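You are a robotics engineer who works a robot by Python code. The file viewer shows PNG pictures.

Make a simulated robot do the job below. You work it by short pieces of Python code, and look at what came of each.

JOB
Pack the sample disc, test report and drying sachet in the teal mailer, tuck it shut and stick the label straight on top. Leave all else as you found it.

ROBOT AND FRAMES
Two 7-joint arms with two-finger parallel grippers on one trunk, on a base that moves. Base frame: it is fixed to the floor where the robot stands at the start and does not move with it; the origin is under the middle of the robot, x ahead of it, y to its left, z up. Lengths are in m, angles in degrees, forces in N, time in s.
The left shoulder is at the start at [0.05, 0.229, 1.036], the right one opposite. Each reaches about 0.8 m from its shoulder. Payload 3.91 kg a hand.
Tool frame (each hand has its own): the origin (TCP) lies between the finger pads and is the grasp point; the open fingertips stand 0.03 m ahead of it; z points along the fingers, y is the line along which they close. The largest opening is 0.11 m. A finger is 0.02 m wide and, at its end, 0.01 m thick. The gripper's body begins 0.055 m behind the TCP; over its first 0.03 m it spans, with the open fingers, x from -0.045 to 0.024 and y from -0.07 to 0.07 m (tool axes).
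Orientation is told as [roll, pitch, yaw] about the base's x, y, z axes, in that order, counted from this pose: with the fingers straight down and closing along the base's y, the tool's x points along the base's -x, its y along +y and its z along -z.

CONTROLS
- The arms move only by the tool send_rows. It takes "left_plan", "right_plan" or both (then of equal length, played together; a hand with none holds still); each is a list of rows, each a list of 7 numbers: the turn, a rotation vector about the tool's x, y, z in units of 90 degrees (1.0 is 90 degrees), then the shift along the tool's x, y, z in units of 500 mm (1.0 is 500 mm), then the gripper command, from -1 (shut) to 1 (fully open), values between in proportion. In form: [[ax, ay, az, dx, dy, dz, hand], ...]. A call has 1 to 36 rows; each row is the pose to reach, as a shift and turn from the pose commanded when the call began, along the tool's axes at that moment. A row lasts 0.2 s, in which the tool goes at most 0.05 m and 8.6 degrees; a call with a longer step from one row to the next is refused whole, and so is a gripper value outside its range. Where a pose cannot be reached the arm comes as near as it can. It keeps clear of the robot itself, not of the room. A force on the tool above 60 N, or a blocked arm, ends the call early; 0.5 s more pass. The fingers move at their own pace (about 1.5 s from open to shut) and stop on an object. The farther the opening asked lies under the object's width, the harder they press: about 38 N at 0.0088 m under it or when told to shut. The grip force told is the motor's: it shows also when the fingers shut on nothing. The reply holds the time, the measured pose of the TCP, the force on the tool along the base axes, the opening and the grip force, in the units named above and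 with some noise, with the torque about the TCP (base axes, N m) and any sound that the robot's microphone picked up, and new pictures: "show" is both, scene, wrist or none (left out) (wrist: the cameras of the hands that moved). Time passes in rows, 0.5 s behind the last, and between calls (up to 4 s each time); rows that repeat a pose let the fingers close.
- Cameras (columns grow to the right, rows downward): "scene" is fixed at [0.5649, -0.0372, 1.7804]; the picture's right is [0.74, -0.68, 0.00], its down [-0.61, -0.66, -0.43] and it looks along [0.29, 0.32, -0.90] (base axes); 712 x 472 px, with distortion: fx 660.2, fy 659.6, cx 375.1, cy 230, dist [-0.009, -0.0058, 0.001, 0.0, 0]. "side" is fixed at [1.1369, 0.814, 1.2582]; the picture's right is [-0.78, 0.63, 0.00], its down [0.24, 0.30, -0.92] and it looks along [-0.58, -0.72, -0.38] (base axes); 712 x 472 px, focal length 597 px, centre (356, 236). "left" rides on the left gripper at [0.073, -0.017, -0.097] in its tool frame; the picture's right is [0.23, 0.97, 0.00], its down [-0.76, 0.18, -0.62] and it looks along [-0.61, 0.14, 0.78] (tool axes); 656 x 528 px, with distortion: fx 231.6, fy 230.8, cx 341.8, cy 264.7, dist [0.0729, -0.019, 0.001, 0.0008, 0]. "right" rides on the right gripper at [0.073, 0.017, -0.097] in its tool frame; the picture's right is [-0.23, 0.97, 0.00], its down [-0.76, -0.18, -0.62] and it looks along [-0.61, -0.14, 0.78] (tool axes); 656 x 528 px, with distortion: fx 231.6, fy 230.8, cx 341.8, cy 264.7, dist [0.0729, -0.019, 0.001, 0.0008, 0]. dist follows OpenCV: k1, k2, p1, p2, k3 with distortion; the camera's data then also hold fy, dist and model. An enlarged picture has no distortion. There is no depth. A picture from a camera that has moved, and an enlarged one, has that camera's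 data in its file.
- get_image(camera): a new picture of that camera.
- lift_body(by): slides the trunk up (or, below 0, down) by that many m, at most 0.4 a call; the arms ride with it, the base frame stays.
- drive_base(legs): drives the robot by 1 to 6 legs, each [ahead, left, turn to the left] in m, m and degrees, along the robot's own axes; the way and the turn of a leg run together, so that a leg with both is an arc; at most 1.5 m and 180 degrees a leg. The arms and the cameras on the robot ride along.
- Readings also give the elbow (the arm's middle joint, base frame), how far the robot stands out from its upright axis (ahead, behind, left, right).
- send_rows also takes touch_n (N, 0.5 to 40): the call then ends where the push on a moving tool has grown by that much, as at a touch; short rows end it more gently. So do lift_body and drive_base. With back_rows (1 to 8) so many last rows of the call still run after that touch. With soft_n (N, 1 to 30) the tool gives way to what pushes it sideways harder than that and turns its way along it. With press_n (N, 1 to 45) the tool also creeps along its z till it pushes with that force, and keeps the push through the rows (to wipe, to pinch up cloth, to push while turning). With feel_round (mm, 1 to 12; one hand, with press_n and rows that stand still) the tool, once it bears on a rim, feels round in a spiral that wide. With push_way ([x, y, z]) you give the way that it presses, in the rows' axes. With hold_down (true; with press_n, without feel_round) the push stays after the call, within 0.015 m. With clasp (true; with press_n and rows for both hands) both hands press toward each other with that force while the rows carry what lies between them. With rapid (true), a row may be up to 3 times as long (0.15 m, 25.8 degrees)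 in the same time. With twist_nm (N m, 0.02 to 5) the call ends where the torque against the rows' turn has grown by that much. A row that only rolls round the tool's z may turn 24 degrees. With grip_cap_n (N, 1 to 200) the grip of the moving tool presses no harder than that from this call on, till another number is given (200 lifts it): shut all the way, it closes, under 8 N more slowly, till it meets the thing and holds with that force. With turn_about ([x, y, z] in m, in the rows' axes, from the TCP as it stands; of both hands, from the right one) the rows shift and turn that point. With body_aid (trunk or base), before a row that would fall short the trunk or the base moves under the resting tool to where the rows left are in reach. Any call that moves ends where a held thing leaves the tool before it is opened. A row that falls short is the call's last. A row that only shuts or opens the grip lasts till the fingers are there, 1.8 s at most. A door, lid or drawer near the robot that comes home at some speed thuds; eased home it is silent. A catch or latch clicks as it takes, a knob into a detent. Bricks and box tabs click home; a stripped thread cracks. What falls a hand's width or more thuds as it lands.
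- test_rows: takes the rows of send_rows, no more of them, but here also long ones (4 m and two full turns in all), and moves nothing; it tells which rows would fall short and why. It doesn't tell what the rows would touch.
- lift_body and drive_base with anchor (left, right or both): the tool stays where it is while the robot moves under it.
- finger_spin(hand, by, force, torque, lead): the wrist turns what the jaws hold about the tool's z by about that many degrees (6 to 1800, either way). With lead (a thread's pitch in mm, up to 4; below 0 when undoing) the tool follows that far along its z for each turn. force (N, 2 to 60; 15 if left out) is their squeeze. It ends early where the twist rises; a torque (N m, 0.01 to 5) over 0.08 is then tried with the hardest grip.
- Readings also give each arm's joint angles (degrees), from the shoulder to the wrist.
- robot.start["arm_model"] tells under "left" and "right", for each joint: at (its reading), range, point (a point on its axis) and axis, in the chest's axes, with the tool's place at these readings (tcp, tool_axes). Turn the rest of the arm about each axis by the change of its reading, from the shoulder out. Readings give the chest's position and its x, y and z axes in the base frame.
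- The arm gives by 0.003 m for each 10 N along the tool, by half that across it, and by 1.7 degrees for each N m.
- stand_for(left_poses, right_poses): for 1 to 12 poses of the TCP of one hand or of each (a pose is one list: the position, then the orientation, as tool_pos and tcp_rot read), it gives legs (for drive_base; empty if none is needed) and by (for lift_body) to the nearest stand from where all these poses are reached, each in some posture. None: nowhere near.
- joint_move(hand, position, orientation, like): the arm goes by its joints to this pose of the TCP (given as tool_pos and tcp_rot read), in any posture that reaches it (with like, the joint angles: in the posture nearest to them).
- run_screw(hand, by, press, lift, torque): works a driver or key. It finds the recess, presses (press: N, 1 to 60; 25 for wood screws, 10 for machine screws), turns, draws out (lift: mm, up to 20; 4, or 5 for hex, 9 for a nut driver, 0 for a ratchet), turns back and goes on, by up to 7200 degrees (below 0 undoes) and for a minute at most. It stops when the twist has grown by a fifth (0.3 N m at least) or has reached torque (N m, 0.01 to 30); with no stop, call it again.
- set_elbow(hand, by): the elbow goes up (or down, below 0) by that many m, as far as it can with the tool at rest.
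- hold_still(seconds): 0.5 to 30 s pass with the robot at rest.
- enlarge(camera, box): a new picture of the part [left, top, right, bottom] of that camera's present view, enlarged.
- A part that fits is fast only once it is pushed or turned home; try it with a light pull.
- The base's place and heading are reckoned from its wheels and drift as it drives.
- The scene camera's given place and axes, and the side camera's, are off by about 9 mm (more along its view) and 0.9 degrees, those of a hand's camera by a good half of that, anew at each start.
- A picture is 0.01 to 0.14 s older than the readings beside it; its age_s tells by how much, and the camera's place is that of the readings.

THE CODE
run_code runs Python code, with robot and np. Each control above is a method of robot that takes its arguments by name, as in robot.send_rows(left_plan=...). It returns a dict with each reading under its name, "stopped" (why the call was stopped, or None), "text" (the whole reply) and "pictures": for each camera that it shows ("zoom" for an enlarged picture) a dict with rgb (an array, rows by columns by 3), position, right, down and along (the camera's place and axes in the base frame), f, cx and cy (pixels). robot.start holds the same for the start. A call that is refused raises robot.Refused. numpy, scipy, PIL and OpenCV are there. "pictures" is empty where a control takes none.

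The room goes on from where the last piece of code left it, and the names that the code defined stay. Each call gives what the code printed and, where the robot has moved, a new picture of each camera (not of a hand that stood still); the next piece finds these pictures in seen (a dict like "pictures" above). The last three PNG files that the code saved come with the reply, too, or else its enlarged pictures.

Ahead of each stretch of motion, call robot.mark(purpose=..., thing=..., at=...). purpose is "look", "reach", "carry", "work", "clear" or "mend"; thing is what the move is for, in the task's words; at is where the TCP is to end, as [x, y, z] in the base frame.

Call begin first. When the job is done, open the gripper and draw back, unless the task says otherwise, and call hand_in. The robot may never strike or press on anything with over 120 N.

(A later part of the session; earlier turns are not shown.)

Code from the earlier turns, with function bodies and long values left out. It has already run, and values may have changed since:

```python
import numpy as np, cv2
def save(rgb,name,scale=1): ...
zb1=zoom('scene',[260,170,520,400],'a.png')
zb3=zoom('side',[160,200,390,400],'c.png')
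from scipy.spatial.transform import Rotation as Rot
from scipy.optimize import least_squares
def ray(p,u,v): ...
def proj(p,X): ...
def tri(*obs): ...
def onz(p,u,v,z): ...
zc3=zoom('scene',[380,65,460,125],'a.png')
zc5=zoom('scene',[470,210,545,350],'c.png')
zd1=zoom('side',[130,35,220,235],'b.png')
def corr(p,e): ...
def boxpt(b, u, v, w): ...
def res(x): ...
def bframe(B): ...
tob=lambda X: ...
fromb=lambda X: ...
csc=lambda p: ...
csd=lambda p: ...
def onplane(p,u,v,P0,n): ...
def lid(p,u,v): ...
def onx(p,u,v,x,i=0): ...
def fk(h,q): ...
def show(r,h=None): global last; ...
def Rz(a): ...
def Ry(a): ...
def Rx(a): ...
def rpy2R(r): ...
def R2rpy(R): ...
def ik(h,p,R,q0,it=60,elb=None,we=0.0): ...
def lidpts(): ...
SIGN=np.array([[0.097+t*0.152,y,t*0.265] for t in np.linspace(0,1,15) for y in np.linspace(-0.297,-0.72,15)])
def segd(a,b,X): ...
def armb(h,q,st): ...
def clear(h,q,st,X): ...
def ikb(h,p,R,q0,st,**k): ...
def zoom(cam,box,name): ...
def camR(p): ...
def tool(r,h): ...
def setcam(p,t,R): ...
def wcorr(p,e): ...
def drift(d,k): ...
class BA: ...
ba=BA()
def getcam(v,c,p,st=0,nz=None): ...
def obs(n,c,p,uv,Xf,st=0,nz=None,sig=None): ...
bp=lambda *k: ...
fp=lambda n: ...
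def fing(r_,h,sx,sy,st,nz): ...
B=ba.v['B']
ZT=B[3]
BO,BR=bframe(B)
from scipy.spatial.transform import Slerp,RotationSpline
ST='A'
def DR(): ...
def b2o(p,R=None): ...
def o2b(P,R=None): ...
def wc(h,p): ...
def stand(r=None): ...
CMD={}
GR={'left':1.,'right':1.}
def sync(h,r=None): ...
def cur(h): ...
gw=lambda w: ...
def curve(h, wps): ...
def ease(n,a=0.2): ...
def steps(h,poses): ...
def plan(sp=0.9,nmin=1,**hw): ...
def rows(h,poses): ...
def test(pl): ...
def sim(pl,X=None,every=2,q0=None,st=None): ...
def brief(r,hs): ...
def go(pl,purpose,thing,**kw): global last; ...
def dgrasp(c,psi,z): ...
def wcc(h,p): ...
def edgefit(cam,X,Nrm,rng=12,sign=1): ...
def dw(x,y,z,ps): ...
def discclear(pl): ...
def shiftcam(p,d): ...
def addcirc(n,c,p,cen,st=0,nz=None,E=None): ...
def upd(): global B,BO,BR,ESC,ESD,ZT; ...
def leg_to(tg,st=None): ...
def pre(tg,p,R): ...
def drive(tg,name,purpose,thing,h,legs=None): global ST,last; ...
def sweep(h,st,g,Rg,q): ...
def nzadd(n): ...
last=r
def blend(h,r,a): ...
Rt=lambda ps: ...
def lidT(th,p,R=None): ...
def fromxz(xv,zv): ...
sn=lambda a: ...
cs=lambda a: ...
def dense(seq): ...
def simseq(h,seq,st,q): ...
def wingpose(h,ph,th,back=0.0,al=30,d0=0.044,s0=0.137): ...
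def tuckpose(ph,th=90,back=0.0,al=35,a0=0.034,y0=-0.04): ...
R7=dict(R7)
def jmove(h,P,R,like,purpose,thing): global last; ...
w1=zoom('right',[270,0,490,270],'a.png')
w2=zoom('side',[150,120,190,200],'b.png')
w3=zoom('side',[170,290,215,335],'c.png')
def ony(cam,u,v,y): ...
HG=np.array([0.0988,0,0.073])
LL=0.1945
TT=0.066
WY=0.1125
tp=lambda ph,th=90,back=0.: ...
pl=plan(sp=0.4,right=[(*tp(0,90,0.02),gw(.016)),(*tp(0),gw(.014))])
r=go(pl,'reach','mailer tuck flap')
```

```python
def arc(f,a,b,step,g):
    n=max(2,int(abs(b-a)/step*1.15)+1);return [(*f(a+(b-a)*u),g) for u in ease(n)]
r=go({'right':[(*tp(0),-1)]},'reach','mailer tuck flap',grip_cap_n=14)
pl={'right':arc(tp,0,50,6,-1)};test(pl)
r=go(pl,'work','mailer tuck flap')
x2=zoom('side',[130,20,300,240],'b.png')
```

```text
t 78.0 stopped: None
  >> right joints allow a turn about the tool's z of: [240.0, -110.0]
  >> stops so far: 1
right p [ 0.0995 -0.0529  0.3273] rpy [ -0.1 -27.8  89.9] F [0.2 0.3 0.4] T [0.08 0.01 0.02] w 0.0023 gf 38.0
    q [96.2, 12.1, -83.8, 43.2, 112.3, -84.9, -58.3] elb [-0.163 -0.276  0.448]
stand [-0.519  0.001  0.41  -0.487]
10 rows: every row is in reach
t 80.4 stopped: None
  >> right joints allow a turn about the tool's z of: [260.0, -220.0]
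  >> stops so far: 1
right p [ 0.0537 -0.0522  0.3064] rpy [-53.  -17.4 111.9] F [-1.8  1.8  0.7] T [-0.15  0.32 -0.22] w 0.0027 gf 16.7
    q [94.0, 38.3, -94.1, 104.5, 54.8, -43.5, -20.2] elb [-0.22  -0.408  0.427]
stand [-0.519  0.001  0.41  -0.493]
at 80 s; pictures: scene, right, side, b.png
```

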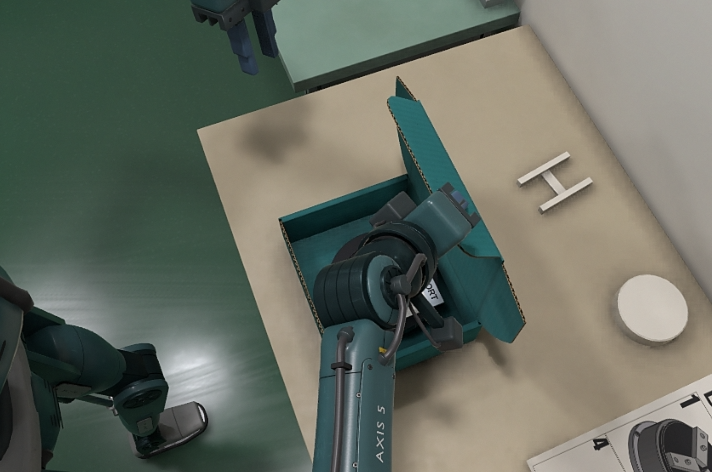

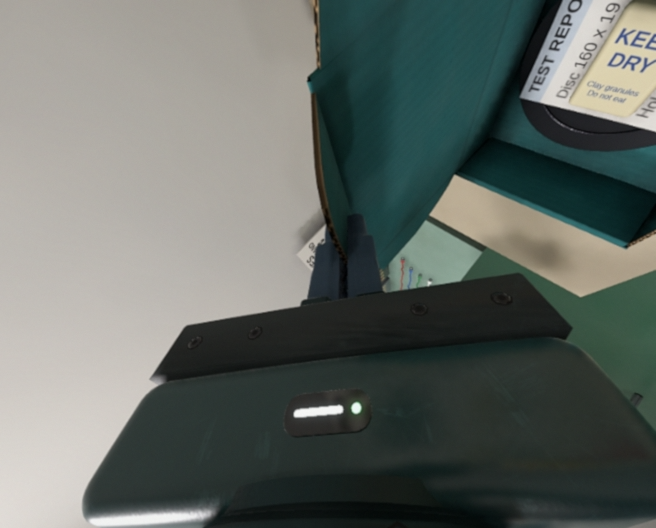

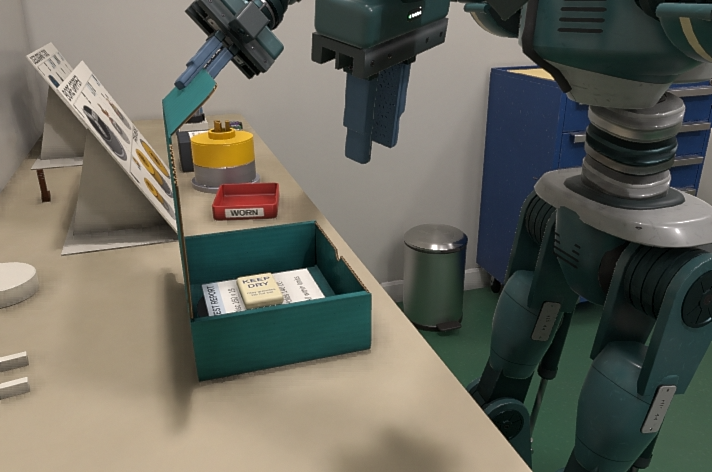

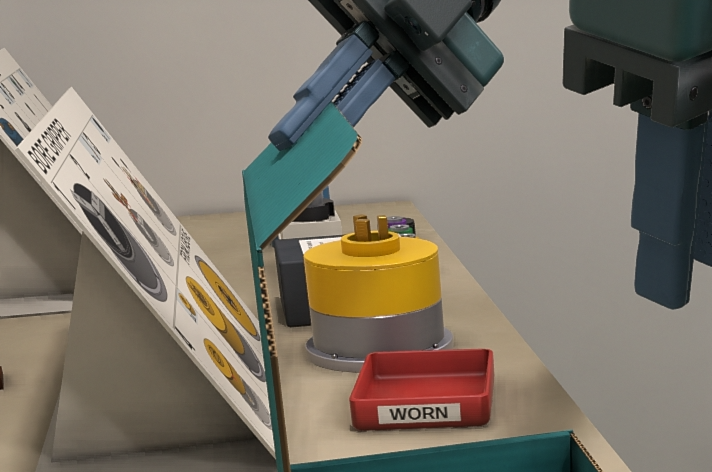

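```python
pl={'right':arc(tp,50,100,6,-1)};sim(pl,every=3);test(pl)
r=go(pl,'work','mailer tuck flap')
x2=zoom('side',[130,60,300,240],'b.png')
```

```text
right 0 [ 0.052 -0.054  0.303] [ 92.  39. -94. 106.  48. -43. -17.] 0.0 elb [-0.22 -0.41  0.42] [0.057, 0.253]
right 3 [ 0.044 -0.054  0.288] [ 81.  41. -91. 112.  14. -43.  -5.] 0.0 elb [-0.23 -0.42  0.37] [0.075, 0.249]
right 6 [ 0.04  -0.054  0.271] [ 65.  41. -85. 111. -21. -42.   4.] 0.0 elb [-0.25 -0.42  0.31] [0.083, 0.235]
right 9 [ 0.041 -0.054  0.257] [ 55.  39. -81. 106. -50. -40.  15.] 0.0 elb [-0.26 -0.41  0.27] [0.081, 0.22]
10 rows: every row is in reach
t 82.9 stopped: None
  >> right joints allow a turn about the tool's z of: [300.0, -220.0]
  >> stops so far: 1
right p [ 0.0407 -0.0536  0.2575] rpy [-98.7   4.8 117.6] F [-1.1  1.4  2. ] T [ 0.02  0.06 -0.09] w 0.0027 gf 16.1
    q [54.6, 38.6, -80.3, 105.9, -49.8, -39.7, 13.9] elb [-0.259 -0.406  0.266]
stand [-0.519  0.001  0.41  -0.487]
at 83 s; pictures: scene, right, side, b.png
```

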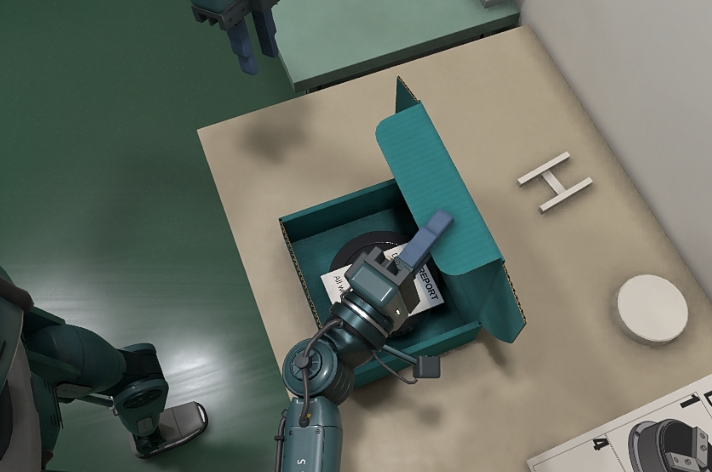

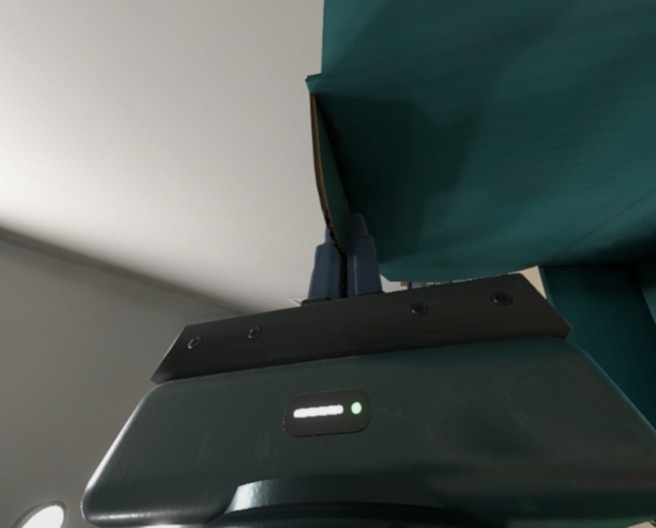

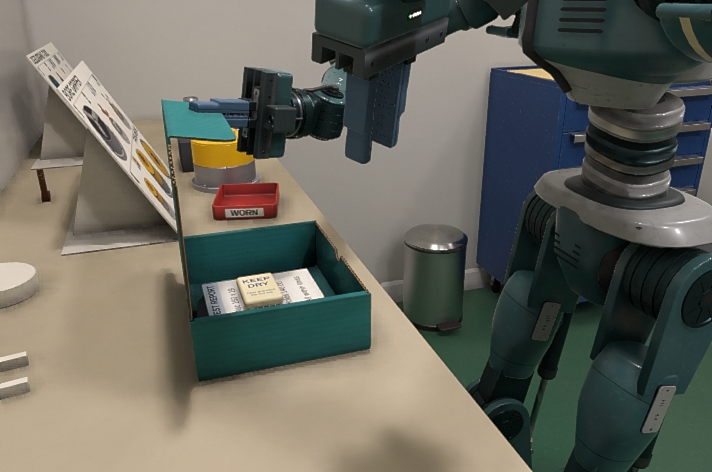

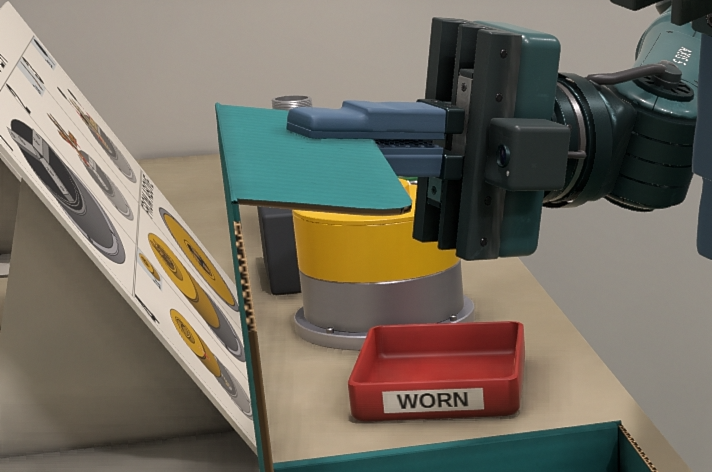

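```python
r=go({'right':[(*tp(100),gw(0.085))]},'clear','mailer tuck flap')
x2=zoom('side',[130,60,300,240],'b.png')
```

```text
t 84.2 stopped: None
  >> right joints allow a turn about the tool's z of: [300.0, -220.0]
  >> stops so far: 1
right p [ 0.0411 -0.055   0.2576] rpy [-98.7   4.9 117.7] F [-0.4 -0.3  0.3] T [-0.02  0.05 -0.02] w 0.085 gf 0.6
    q [54.5, 38.6, -80.2, 105.9, -49.8, -39.7, 13.9] elb [-0.259 -0.406  0.266]
stand [-0.519  0.001  0.41  -0.493]
at 84 s; pictures: scene, right, side, b.png
```

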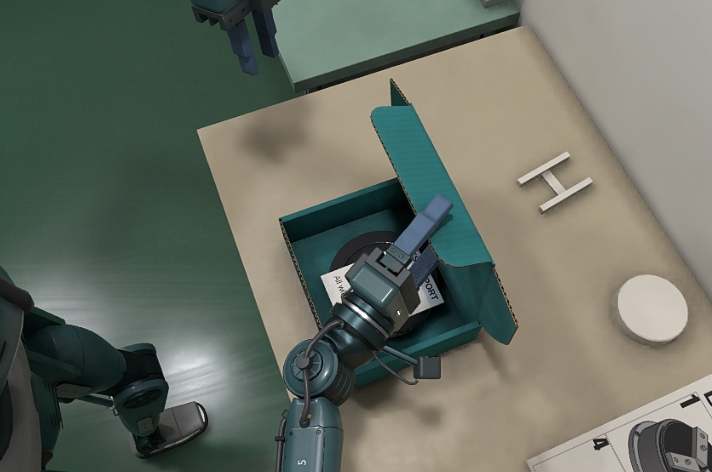

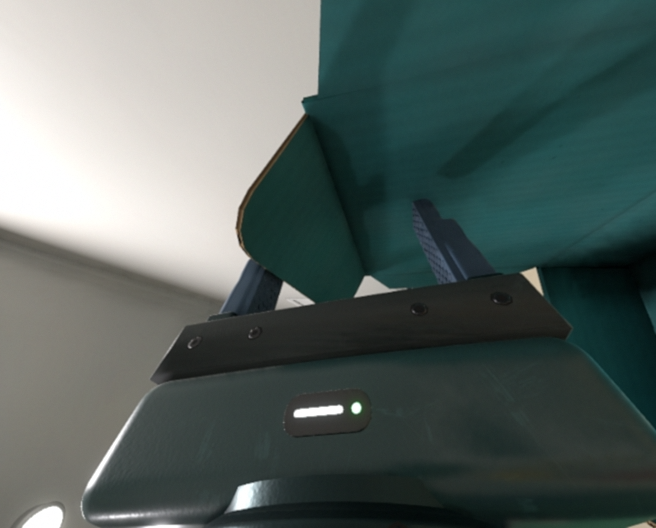

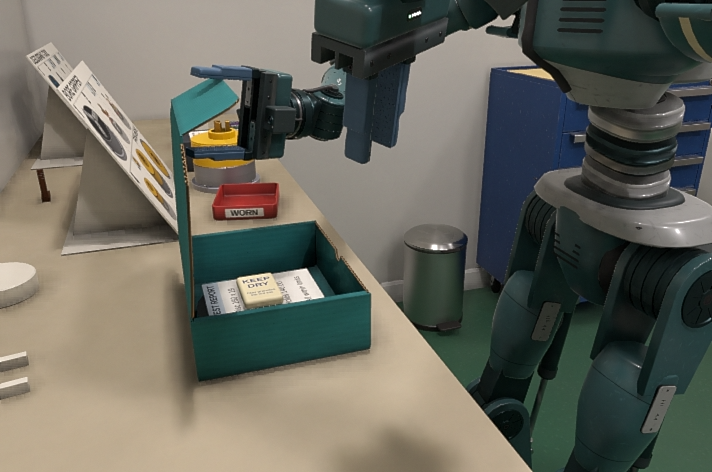

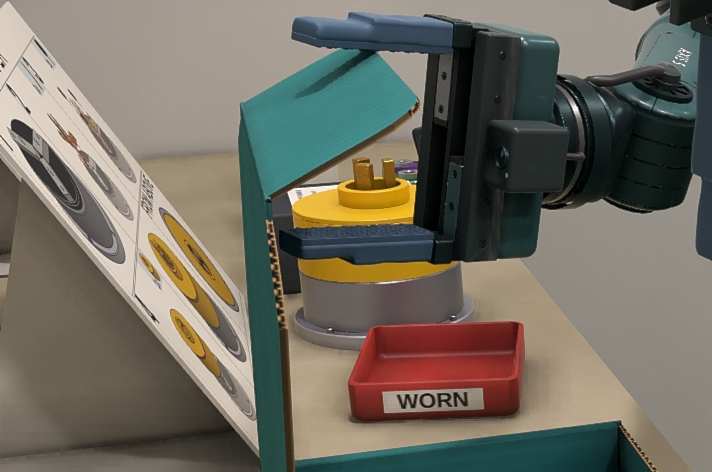

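```python
def angles(cam,k,t,yt=0.092):
    K=ony(cam,*k,0.112);T=ony(cam,*t,yt);th=np.degrees(np.arctan2(K[2]-HG[2],HG[0]-K[0]));a=np.degrees(np.arctan2(T[2]-K[2],K[0]-T[0]))
    print('K',K,'T',T,'L',np.linalg.norm((K-HG)[[0,2]]).round(4),'Tlen',np.linalg.norm((T-K)[[0,2]]).round(4),'theta',th.round(1),'fold',(th-a).round(1))
angles(csd(x2),(268,200),(417,103))
n=9;pl={'right':[(*tp(100+23*u),gw(0.012)) for u in ease(n)]};sim(pl,every=4);test(pl)
r=go(pl,'work','mailer tuck flap',grip_cap_n=200)
x2=zoom('side',[130,60,300,240],'b.png')
```

```text
K [0.0871 0.112  0.2679] T [0.0285 0.092  0.2958] L 0.1952 Tlen 0.0649 theta 86.6 fold 61.1
right 0 [ 0.041 -0.054  0.256] [ 53.  38. -80. 105. -54. -40.  16.] 0.0 elb [-0.26 -0.41  0.26] [0.08, 0.218]
right 4 [ 0.045 -0.054  0.245] [ 49.  35. -79.  96. -79. -42.  30.] 0.0 elb [-0.27 -0.39  0.24] [0.067, 0.203]
right 8 [ 0.05  -0.054  0.236] [ 50.  31. -82.  87. -95. -50.  41.] 0.0 elb [-0.26 -0.37  0.23] [0.046, 0.188]
9 rows: every row is in reach
t 86.4 stopped: None
  >> right joints allow a turn about the tool's z of: [130.0, -250.0]
  >> stops so far: 1
right p [ 0.0502 -0.0545  0.2371] rpy [-120.    14.7  114. ] F [-1.1 -2.4  2.8] T [-0.01  0.01 -0.03] w 0.0121 gf 0.9
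    q [49.4, 31.4, -81.9, 86.7, -95.8, -49.9, 41.6] elb [-0.261 -0.373  0.234]
stand [-0.519  0.001  0.41  -0.498]
at 86 s; pictures: scene, right, side, b.png
```

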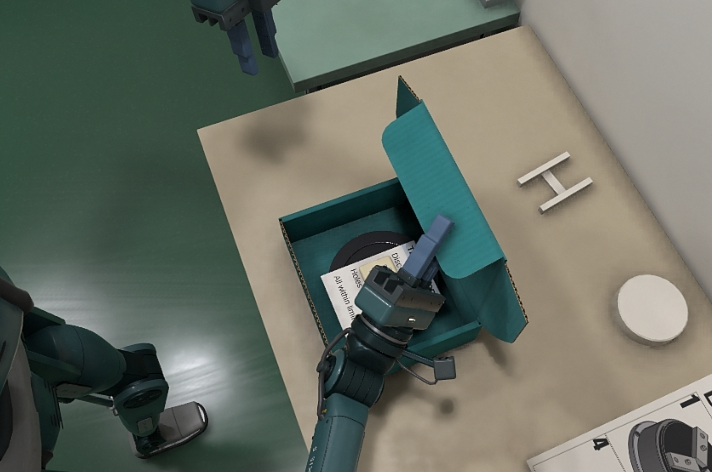

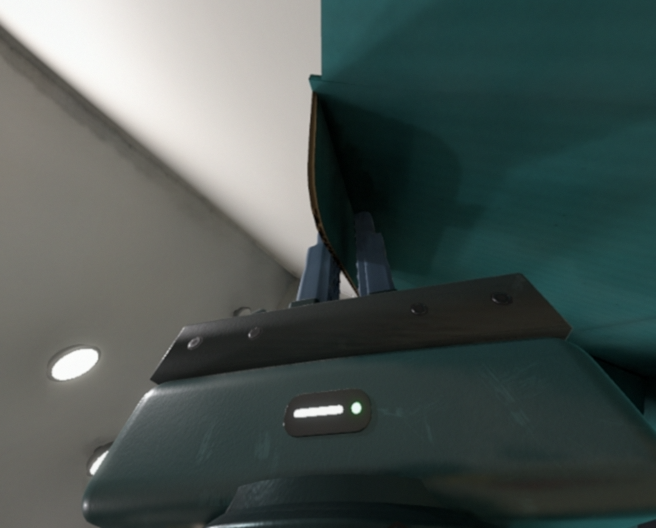

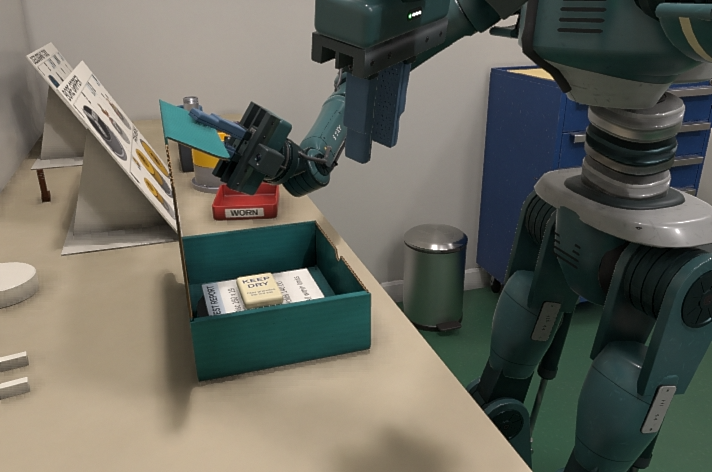

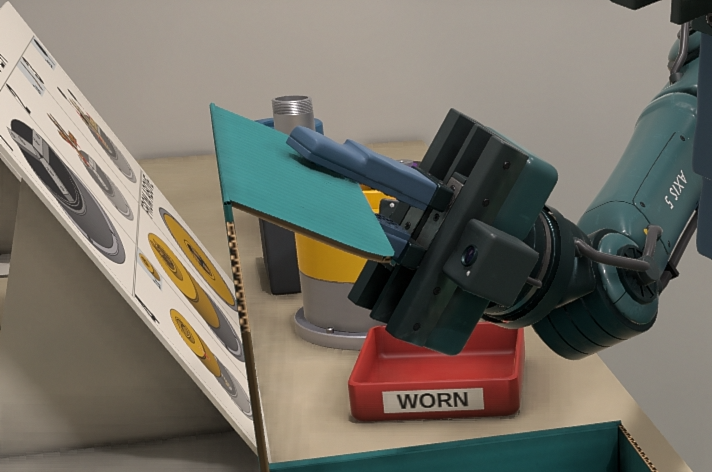

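```python
angles(csd(x2),(228,205),(391,263))
WOUT=[(0.002,0.188),(0.0635,0.165),(0.0635,0.085),(0.05,0.057),(0.04,0.038),(0.027,0.019),(0.011,0.007),(0,0.005)]
def lidcloud(th=90,ft=0,fl=0,fr=0):
    P=[[0,y,s_] for y in np.linspace(-WY,WY,24) for s_ in np.linspace(0,LL,21)]
    P+=[Ry(-ft)@[0,y,a]+[0,0,LL] for y in np.linspace(-.1075,.1075,44) for a in np.linspace(0,TT,12) if not(abs(y)>.086 and a>.044 and np.hypot(abs(y)-.086,a-.044)>.022)]
    for sg,f in((1,fl),(-1,fr)):
        for (a,b),(c,d) in zip(WOUT,WOUT[1:]):
            for t in np.linspace(0,1,10):
                for k in(1,.66,.33):P.append(Rz(sg*f)@[0,sg*(a+(c-a)*t)*k,b+(d-b)*t]+[0,sg*WY,0])
    return HG+np.array(P)@Ry(th-90).T
def boxd(X,lo,hi):return np.linalg.norm(np.maximum(0,np.maximum(np.array(lo)-X,X-np.array(hi))),axis=1).min()
def handd(h,p,R,g,X):
    L=(X-p)@R;w=(g+1)*0.0275;cy=0.017 if h=='right' else -0.017
    return np.array([min(boxd(L,[-.01,w,-.055],[.01,w+.013,.03]),boxd(L,[-.01,-w-.013,-.055],[.01,-w,.03])),min(boxd(L,[-.024,-.06,-.11],[.024,.06,-.055]),boxd(L,[-.045,-.025,-.11],[0,.025,-.058])),boxd(L,[.055,cy-.022,-.135],[.11,cy+.022,-.082])]).round(3)
wpz=lambda h,ph,th=90,back=0.:wingpose(h,ph,th,back,al=30,d0=0.046,s0=0.139)
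Rm=Slerp([0,1],Rot.from_matrix([tp(80)[1],wpz('right',0)[1]]))
a1=[(*tp(a),gw(w)) for a,w in[(120,.012),(114,.016),(107,.022),(100,.03),(93,.038),(87,.044)]]
sv=(CMD['right'],GR['right']);CMD['right']=b2o(*a1[-1][:2]);GR['right']=a1[-1][2]
a2=plan(sp=0.9,right=[(*tp(78,90,0.06),None),([0.005,-0.17,0.31],Rm(0.4).as_matrix(),None),(*wpz('right',0,90,0.06),gw(.036))])['right']
CMD['right'],GR['right']=sv
pl={'right':a1+a2};X=lidcloud(90,75)
for p,R,g in a2:print(p.round(3),handd('right',p,R,g,X))
sim(pl,X=[X,SIGN],every=3);test(pl)
```

```text
K [0.1011 0.112  0.2672] T [0.0435 0.092  0.2354] L 0.1942 Tlen 0.0658 theta 90.7 fold 119.6
[ 0.018 -0.063  0.278] [0.014 0.06  0.086]
[-0.007 -0.077  0.288] [0.021 0.089 0.116]
[-0.01  -0.097  0.295] [0.026 0.101 0.131]
[-0.007 -0.122  0.302] [0.033 0.112 0.148]
[-0.003 -0.146  0.307] [0.043 0.122 0.166]
[ 0.002 -0.165  0.31 ] [0.052 0.129 0.178]
[ 0.009 -0.175  0.31 ] [0.055 0.131 0.182]
[ 0.017 -0.182  0.309] [0.058 0.131 0.179]
[ 0.029 -0.189  0.308] [0.062 0.129 0.174]
[ 0.043 -0.195  0.306] [0.054 0.126 0.168]
[ 0.06  -0.2    0.302] [0.044 0.123 0.162]
[ 0.077 -0.202  0.297] [0.037 0.121 0.156]
[ 0.09  -0.203  0.293] [0.034 0.117 0.152]
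[ 0.099 -0.204  0.29 ] [0.034 0.114 0.15 ]
right 0 [ 0.048 -0.054  0.238] [ 49.  32. -81.  90. -91. -47.  39.] 0.0 elb [-0.26 -0.38  0.23] [0.048, 0.193]
right 3 [ 0.041 -0.054  0.257] [ 51.  38. -76. 106. -50. -38.  12.] 0.0 elb [-0.27 -0.41  0.25] [0.028, 0.22]
right 6 [ 0.018 -0.063  0.278] [ 63.  44. -81. 118. -15. -44.  -2.] 0.0 elb [-0.26 -0.43  0.31] [0.042, 0.253]
right 9 [-0.007 -0.122  0.302] [ 79.  58. -85. 126.  24. -41. -13.] 0.0 elb [-0.29 -0.48  0.38] [0.09, 0.274]
right 12 [ 0.009 -0.175  0.31 ] [ 95.  61. -92. 114.  77. -42. -42.] 0.0 elb [-0.31 -0.49  0.42] [0.114, 0.261]
right 15 [ 0.043 -0.195  0.306] [ 97.  51. -91.  90. 106. -60. -60.] 0.0 elb [-0.27 -0.46  0.44] [0.113, 0.196]
right 18 [ 0.09  -0.203  0.293] [ 95.  34. -91.  56. 120. -81. -71.] 0.0 elb [-0.21 -0.39  0.44] [0.095, 0.124]
right 19 [ 0.099 -0.204  0.29 ] [ 95.  29. -91.  47. 121. -85. -73.] 0.0 elb [-0.19 -0.37  0.43] [0.092, 0.111]
20 rows: every row is in reach
at 86 s; pictures: scene, side
```

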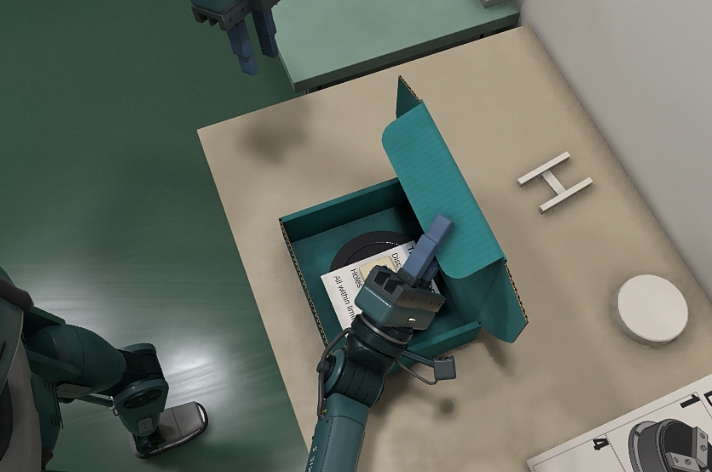

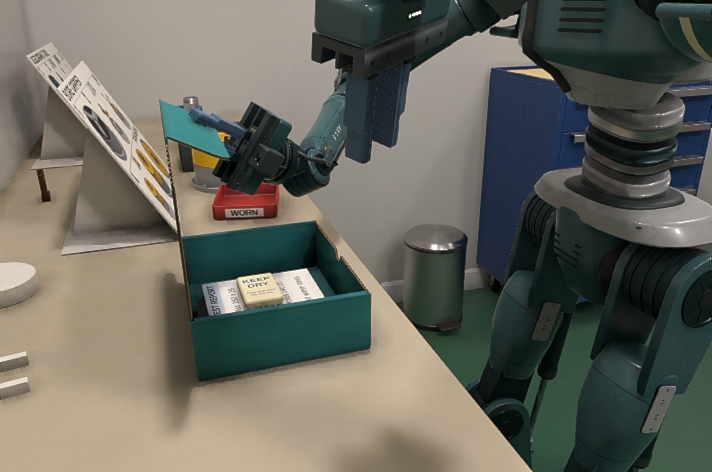

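```python
r=go(pl,'reach','mailer side flaps');blend('right',r,.3);R9=r
x2=zoom('side',[130,40,300,240],'a.png')
x3=zoom('side',[160,200,390,400],'b.png')
x4=zoom('right',[250,0,560,300],'c.png')
```

```text
t 90.9 stopped: None
  >> right joints allow a turn about the tool's z of: [250.0, -100.0]
  >> stops so far: 1
right p [ 0.099  -0.2025  0.2913] rpy [  0. -30.  90.] F [0.  0.8 0. ] T [-0.01 -0.    0.02] w 0.0365 gf 0.0
    q [94.7, 29.7, -90.2, 47.1, 120.4, -85.4, -73.2] elb [-0.193 -0.368  0.434]
stand [-0.518  0.001  0.41  -0.493]
at 91 s; pictures: scene, right, side, a.png, b.png, c.png
```

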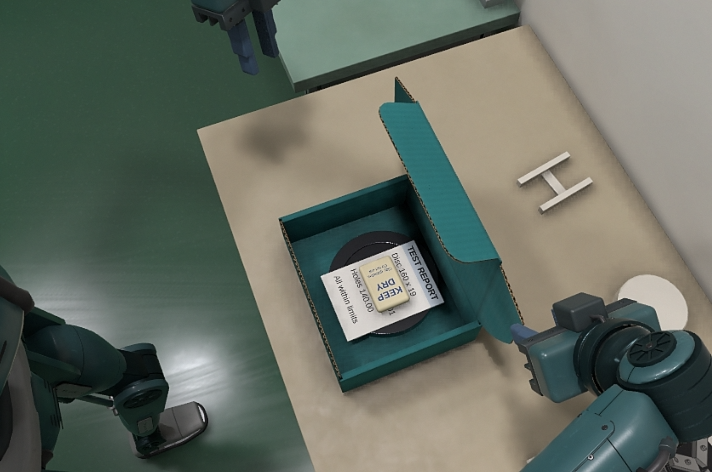

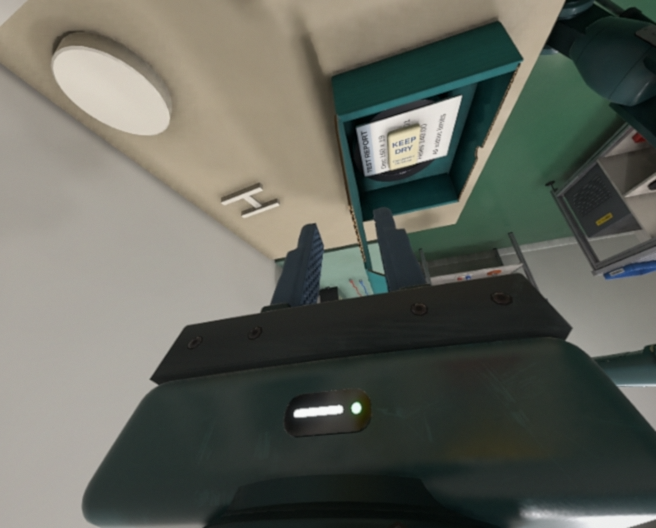

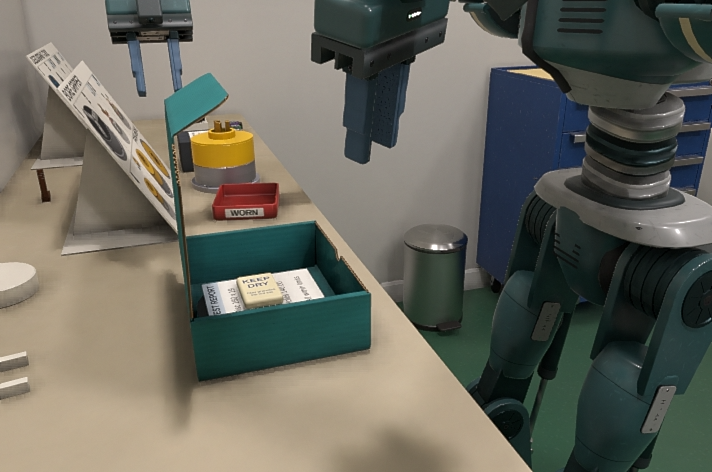

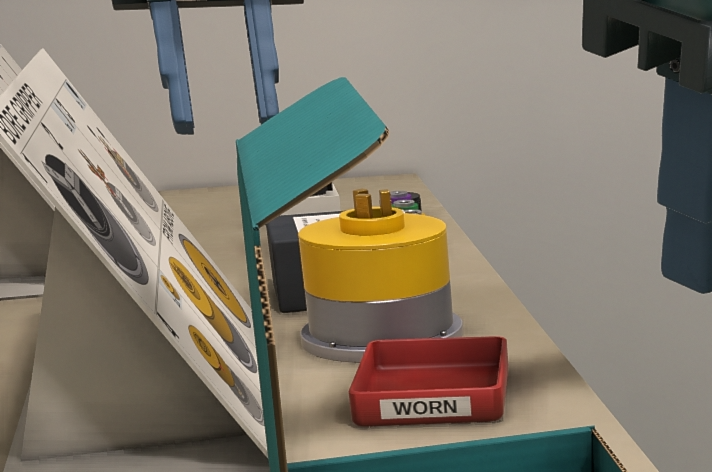

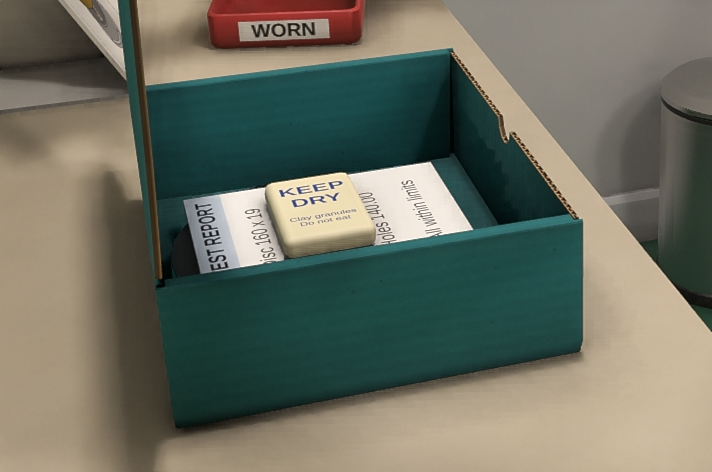

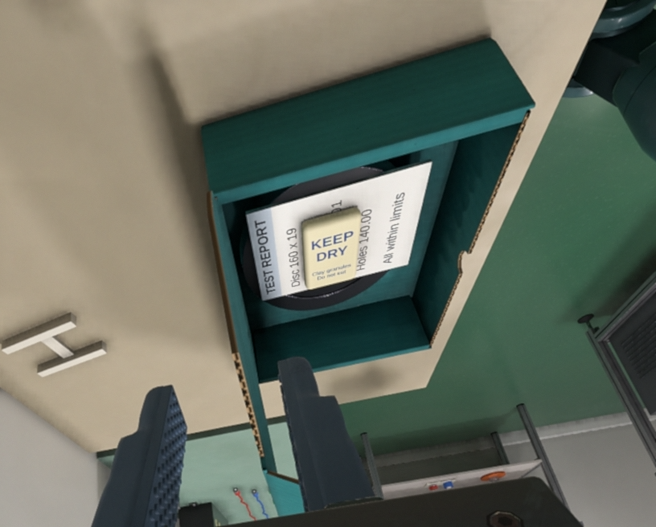

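```python
angles(csd(x2),(256,229),(387,131))
B0=B.copy()
def track(ref,new,uv,w=14,sr=25):
    u,v=int(round(uv[0])),int(round(uv[1]));g=lambda p:cv2.copyMakeBorder(p['rgb'].astype(np.uint8),50,50,50,50,cv2.BORDER_REPLICATE)
    T=g(ref)[v+50-w:v+51+w,u+50-w:u+51+w];S=g(new)[v+50-w-sr:v+51+w+sr,u+50-w-sr:u+51+w+sr]
    M=cv2.matchTemplate(S,T,cv2.TM_CCOEFF_NORMED);j,i=np.unravel_index(M[1:-1,1:-1].argmax(),M[1:-1,1:-1].shape);j+=1;i+=1
    sub=lambda a,b,c:0.5*(a-c)/(a-2*b+c)
    return np.array([i-sr+sub(*M[j,i-1:i+2]),j-sr+sub(*M[j-1:j+2,i])]),M[j,i]
def boxshift():
    ns=robot.enlarge(camera='side',box=[160,200,390,400])['pictures']['zoom'];nc=robot.enlarge(camera='scene',box=[260,170,520,400])['pictures']['zoom'];O=[]
    for ref,new,cf,ks in[(zb3,ns,csd,[(-1,1,1),(-1,1,0),(1,1,0),(-1,-1,1)]),(zb1,nc,csc,[(-1,1,1),(-1,-1,0),(-1,-1,1),(1,-1,0)])]:
        for k in ks:
            uv=proj(cf(ref),boxpt(B0,*k))[0];d,sc_=track(ref,new,uv);print('  ',k,d.round(1),round(float(sc_),2),end='')
            if sc_>0.95:O.append((cf(ref),k,uv+d))
    o=least_squares(lambda x:np.concatenate([proj(c,boxpt(B0+np.r_[x,0,0,0,0],*k))[0]-uv for c,k,uv in O]),np.zeros(3));print('\nshift',bframe(B0)[1][:2,:2].T@o.x[:2],np.degrees(o.x[2]).round(2),'res',np.abs(o.fun).max().round(2))
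    return B0+np.r_[o.x,0,0,0,0]
def setbox(b):
    global B,BO,BR
    B=b;BO,BR=bframe(B)
setbox(boxshift())
cam=wcc('right',x4);print([tob(onz(cam,u,v,ZT+z)) for u,v,z in[(535,105,B[6]),(432,349,B[6]),(491,36,0),(200,126,0),(237,354,0.238)]])
wpz=lambda h,ph,th=90,back=0.:wingpose(h,ph,th,back,al=30,d0=0.046,s0=0.147)
for ft in(55,48):print([handd('left',*wpz('left',a),gw(.003),lidcloud(90,ft)[504:-210])[1] for a in(0,20,40,60,80,92)])
Rm=Slerp([0,1],Rot.from_matrix([cur('left')[1],wpz('left',0)[1]]))
pl=plan(sp=0.8,left=[([0.07,0.215,0.31],Rm(0.8).as_matrix(),gw(.036)),(*wpz('left',0,89,0.05),None)]);X=lidcloud(89,55)
for p,R,g in pl['left']:print(p.round(3),handd('left',p,R,g,X))
sim(pl,X=[X],every=3)
```

```text
K [0.0952 0.112  0.2678] T [0.0381 0.092  0.3001] L 0.1949 Tlen 0.0656 theta 88.9 fold 59.5
   (-1, 1, 1) [-1.6 -0.2] 0.98   (-1, 1, 0) [-1.2 -0.1] 1.0   (1, 1, 0) [5.9 2.5] 0.95   (-1, -1, 1) [-0.1  0.1] 1.0   (-1, 1, 1) [ 1.  -0.2] 0.99   (-1, -1, 0) [-0.   0.1] 1.0   (-1, -1, 1) [ 0.1 -0. ] 0.99   (1, -1, 0) [0.4 1.2] 0.99
shift [-0.0002  0.    ] 0.14 res 4.82
[array([-0.0987, -0.1254,  0.0736]), array([-0.0977,  0.1221,  0.0736]), array([-0.0975, -0.1262,  0.    ]), array([ 0.1014, -0.1266,  0.    ]), array([ 0.0947, -0.1765,  0.238 ])]
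[np.float64(0.061), np.float64(0.05), np.float64(0.039), np.float64(0.026), np.float64(0.017), np.float64(0.01)]
[np.float64(0.06), np.float64(0.049), np.float64(0.038), np.float64(0.025), np.float64(0.015), np.float64(0.007)]
[-0.041  0.24   0.303] [0.129 0.153 0.247]
[-0.011  0.237  0.307] [0.103 0.145 0.228]
[0.016 0.232 0.309] [0.08  0.138 0.209]
[0.041 0.225 0.31 ] [0.062 0.133 0.193]
[0.064 0.217 0.31 ] [0.053 0.128 0.179]
[0.085 0.207 0.301] [0.041 0.117 0.161]
[0.095 0.198 0.289] [0.031 0.106 0.146]
left 0 [-0.041  0.24   0.303] [ 99.  56. -88.  97. 108. -87. -16.] 0.0 elb [-0.28  0.48  0.44] [0.155]
left 3 [0.041 0.225 0.31 ] [ 96.  45. -85.  73. 111. -86. -45.] 0.0 elb [-0.23  0.43  0.43] [0.128]
left 6 [0.095 0.198 0.289] [ 91.  33. -82.  53. 114. -85. -69.] 0.0 elb [-0.19  0.38  0.42] [0.089]
at 91 s; pictures: 159_zoom.png, 160_zoom.png
```

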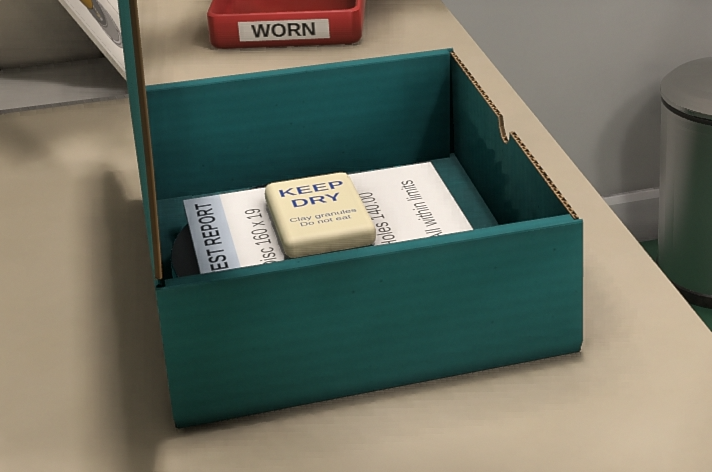

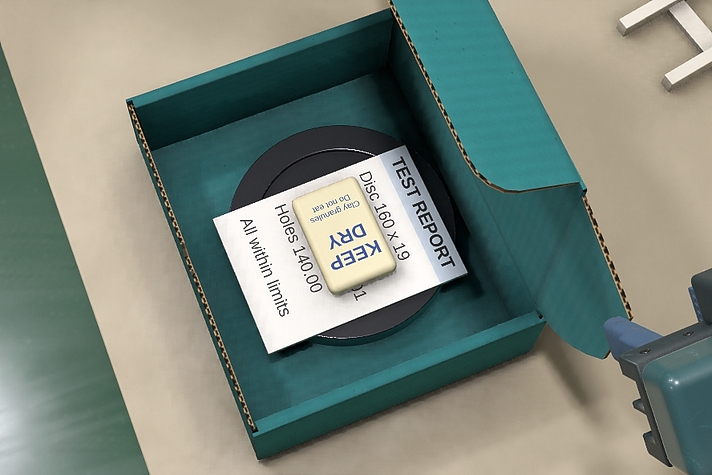

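```python
def boxshift(thr=0.97):
    ns=robot.enlarge(camera='side',box=[160,200,390,400])['pictures']['zoom'];nc=robot.enlarge(camera='scene',box=[260,170,520,400])['pictures']['zoom'];O=[]
    for ref,new,cf,ks in[(zb3,ns,csd,[(-1,1,1),(-1,1,0),(1,1,0),(-1,-1,1)]),(zb1,nc,csc,[(-1,1,1),(-1,-1,0),(-1,-1,1),(1,-1,0)])]:
        for k in ks:
            uv=proj(cf(ref),boxpt(B0,*k))[0];d,sc_=track(ref,new,uv);print('  ',k,d.round(1),round(float(sc_),2),end='')
            if sc_>thr:O.append((cf(ref),k,uv+d))
    o=least_squares(lambda x:np.concatenate([proj(c,boxpt(B0+np.r_[x,0,0,0,0],*k))[0]-uv for c,k,uv in O]),np.zeros(3),loss='cauchy',f_scale=0.7,x_scale=1e-3);print('\nshift',bframe(B0)[1][:2,:2].T@o.x[:2],np.degrees(o.x[2]).round(2),'res',np.abs(o.fun).max().round(2))
    return B0+np.r_[o.x,0,0,0,0]
setbox(boxshift())
cam=wcc('right',x4);print([tob(onz(cam,u,v,ZT+z)) for u,v,z in[(535,105,B[6]),(432,349,B[6]),(491,36,0),(200,126,0),(237,354,0.238)]])
cam=wc('right',x4);print([tob(onz(cam,u,v,ZT+z)) for u,v,z in[(535,105,B[6]),(432,349,B[6]),(491,36,0),(200,126,0),(237,354,0.238)]])
wpz=lambda h,ph,th=90,back=0.:wingpose(h,ph,th,back,al=30,d0=0.046,s0=0.144)
pl=plan(sp=0.8,left=[([0.07,0.215,0.31],Rm(0.8).as_matrix(),gw(.036)),(*wpz('left',0,89,0.053),None)])
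r=go(pl,'reach','mailer side flaps',grip_cap_n=200);blend('left',r,.3);R10=r
x5=zoom('left',[100,0,420,300],'a.png')
```

```text
(-1, 1, 1) [-1.6 -0.2] 0.98   (-1, 1, 0) [-1.2 -0.1] 1.0   (1, 1, 0) [5.8 2.4] 0.95   (-1, -1, 1) [-0.1  0. ] 1.0   (-1, 1, 1) [ 1.  -0.2] 0.99   (-1, -1, 0) [-0.   0.1] 1.0   (-1, -1, 1) [ 0.1 -0. ] 0.99   (1, -1, 0) [0.4 1.2] 0.99
shift [ 0.0003 -0.0004] -0.16 res 0.26
[array([-0.0985, -0.1255,  0.0736]), array([-0.0988,  0.1221,  0.0736]), array([-0.0974, -0.1262,  0.    ]), array([ 0.1015, -0.1256,  0.    ]), array([ 0.0951, -0.1755,  0.238 ])]
[array([-0.1017, -0.1235,  0.0736]), array([-0.1028,  0.1267,  0.0736]), array([-0.1005, -0.1243,  0.    ]), array([ 0.0993, -0.1238,  0.    ]), array([ 0.0937, -0.1735,  0.238 ])]
t 92.8 stopped: None
  >> left joints allow a turn about the tool's z of: [100.0, -250.0]
  >> stops so far: 1
left p [0.0952 0.1996 0.2866] rpy [  1.3 -30.  -90.7] F [ 0.3 -0.3  0.3] T [-0.04  0.04  0.  ] w 0.0342 gf 0.0
    q [90.5, 32.6, -81.5, 52.4, 112.7, -85.7, -69.8] elb [-0.194  0.377  0.415]
stand [-0.519  0.     0.41  -0.324]
at 93 s; pictures: scene, left, side, a.png
```

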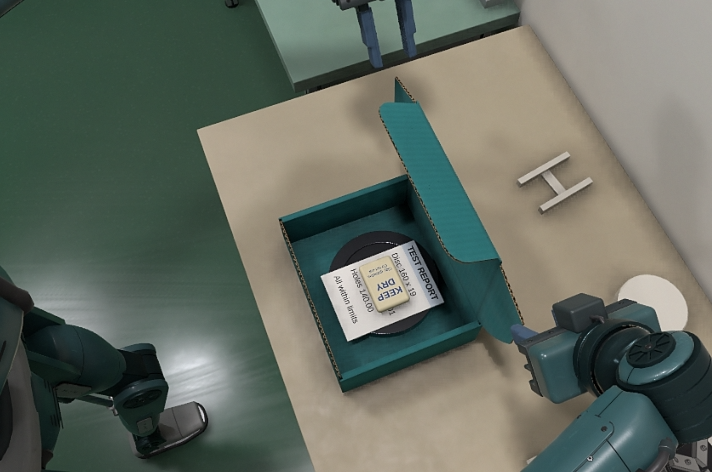

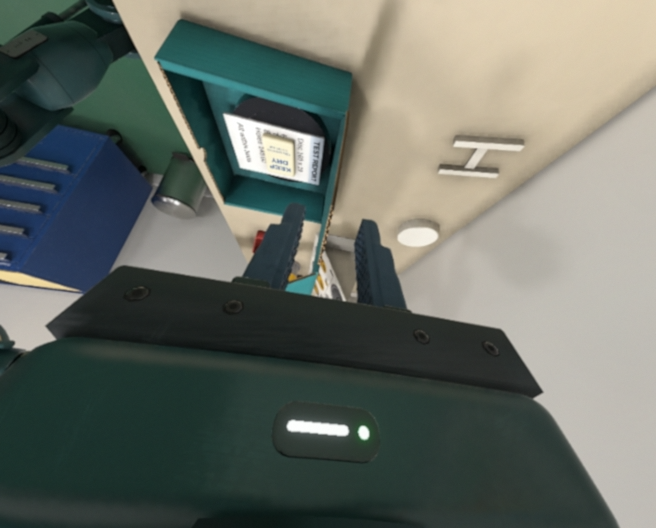

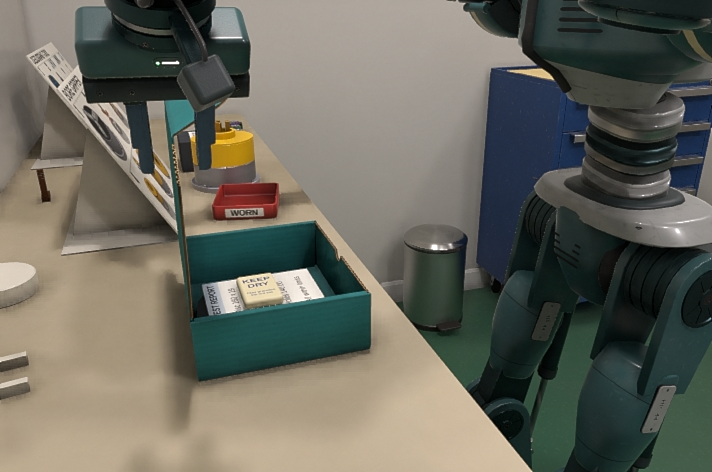

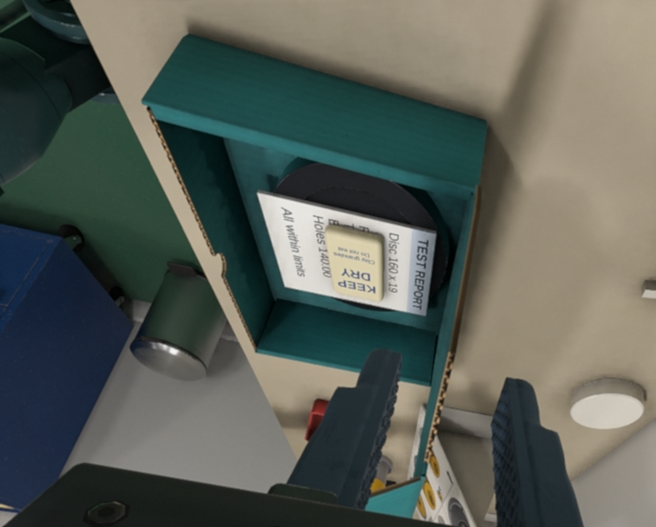

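```python
for cam in(wcc('left',x5),wc('left',x5)):print([tob(onz(cam,u,v,ZT+z)) for u,v,z in[(141,102,B[6]),(256,352,B[6]),(187,34,0),(487,120,0),(452,357,0.238)]])
pl=plan(sp=0.3,left=[(*wpz('left',0,89),gw(.014))],right=[(*wpz('right',0,89),gw(.014))])
r=go(pl,'reach','mailer side flaps');blend('left',r,.25);blend('right',r,.25)
x6=zoom('left',[270,150,400,300],'a.png')
x7=zoom('right',[285,150,415,300],'b.png')
```

```text
[array([-0.1015,  0.1221,  0.0736]), array([-0.0985, -0.1254,  0.0736]), array([-0.1006,  0.122 ,  0.    ]), array([0.1001, 0.1234, 0.    ]), array([0.0959, 0.1703, 0.238 ])]
[array([-0.1005,  0.1239,  0.0736]), array([-0.098 , -0.1217,  0.0736]), array([-0.1   ,  0.1235,  0.    ]), array([0.0996, 0.1246, 0.    ]), array([0.0955, 0.1731, 0.238 ])]
t 94.2 stopped: None
  >> left joints allow a turn about the tool's z of: [100.0, -250.0]
  >> right joints allow a turn about the tool's z of: [250.0, -100.0]
  >> stops so far: 1
left p [0.0946 0.1742 0.2439] rpy [  1.3 -30.  -90.8] F [-0.9  0.3  0.3] T [-0.   -0.04 -0.02] w 0.0136 gf 0.0
    q [86.8, 31.0, -83.2, 54.5, 112.1, -79.9, -68.8] elb [-0.192  0.374  0.398]
right p [ 0.0954 -0.1729  0.2428] rpy [ -1.4 -30.1  90.9] F [ 0.3  0.1 -0.9] T [ 0.03 -0.01 -0.03] w 0.0137 gf 0.0
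    q [90.9, 29.6, -92.5, 52.9, 119.8, -76.8, -71.1] elb [-0.19  -0.367  0.411]
stand [-0.519 -0.     0.41  -0.329]
at 94 s; pictures: scene, right, left, side, a.png, b.png
```

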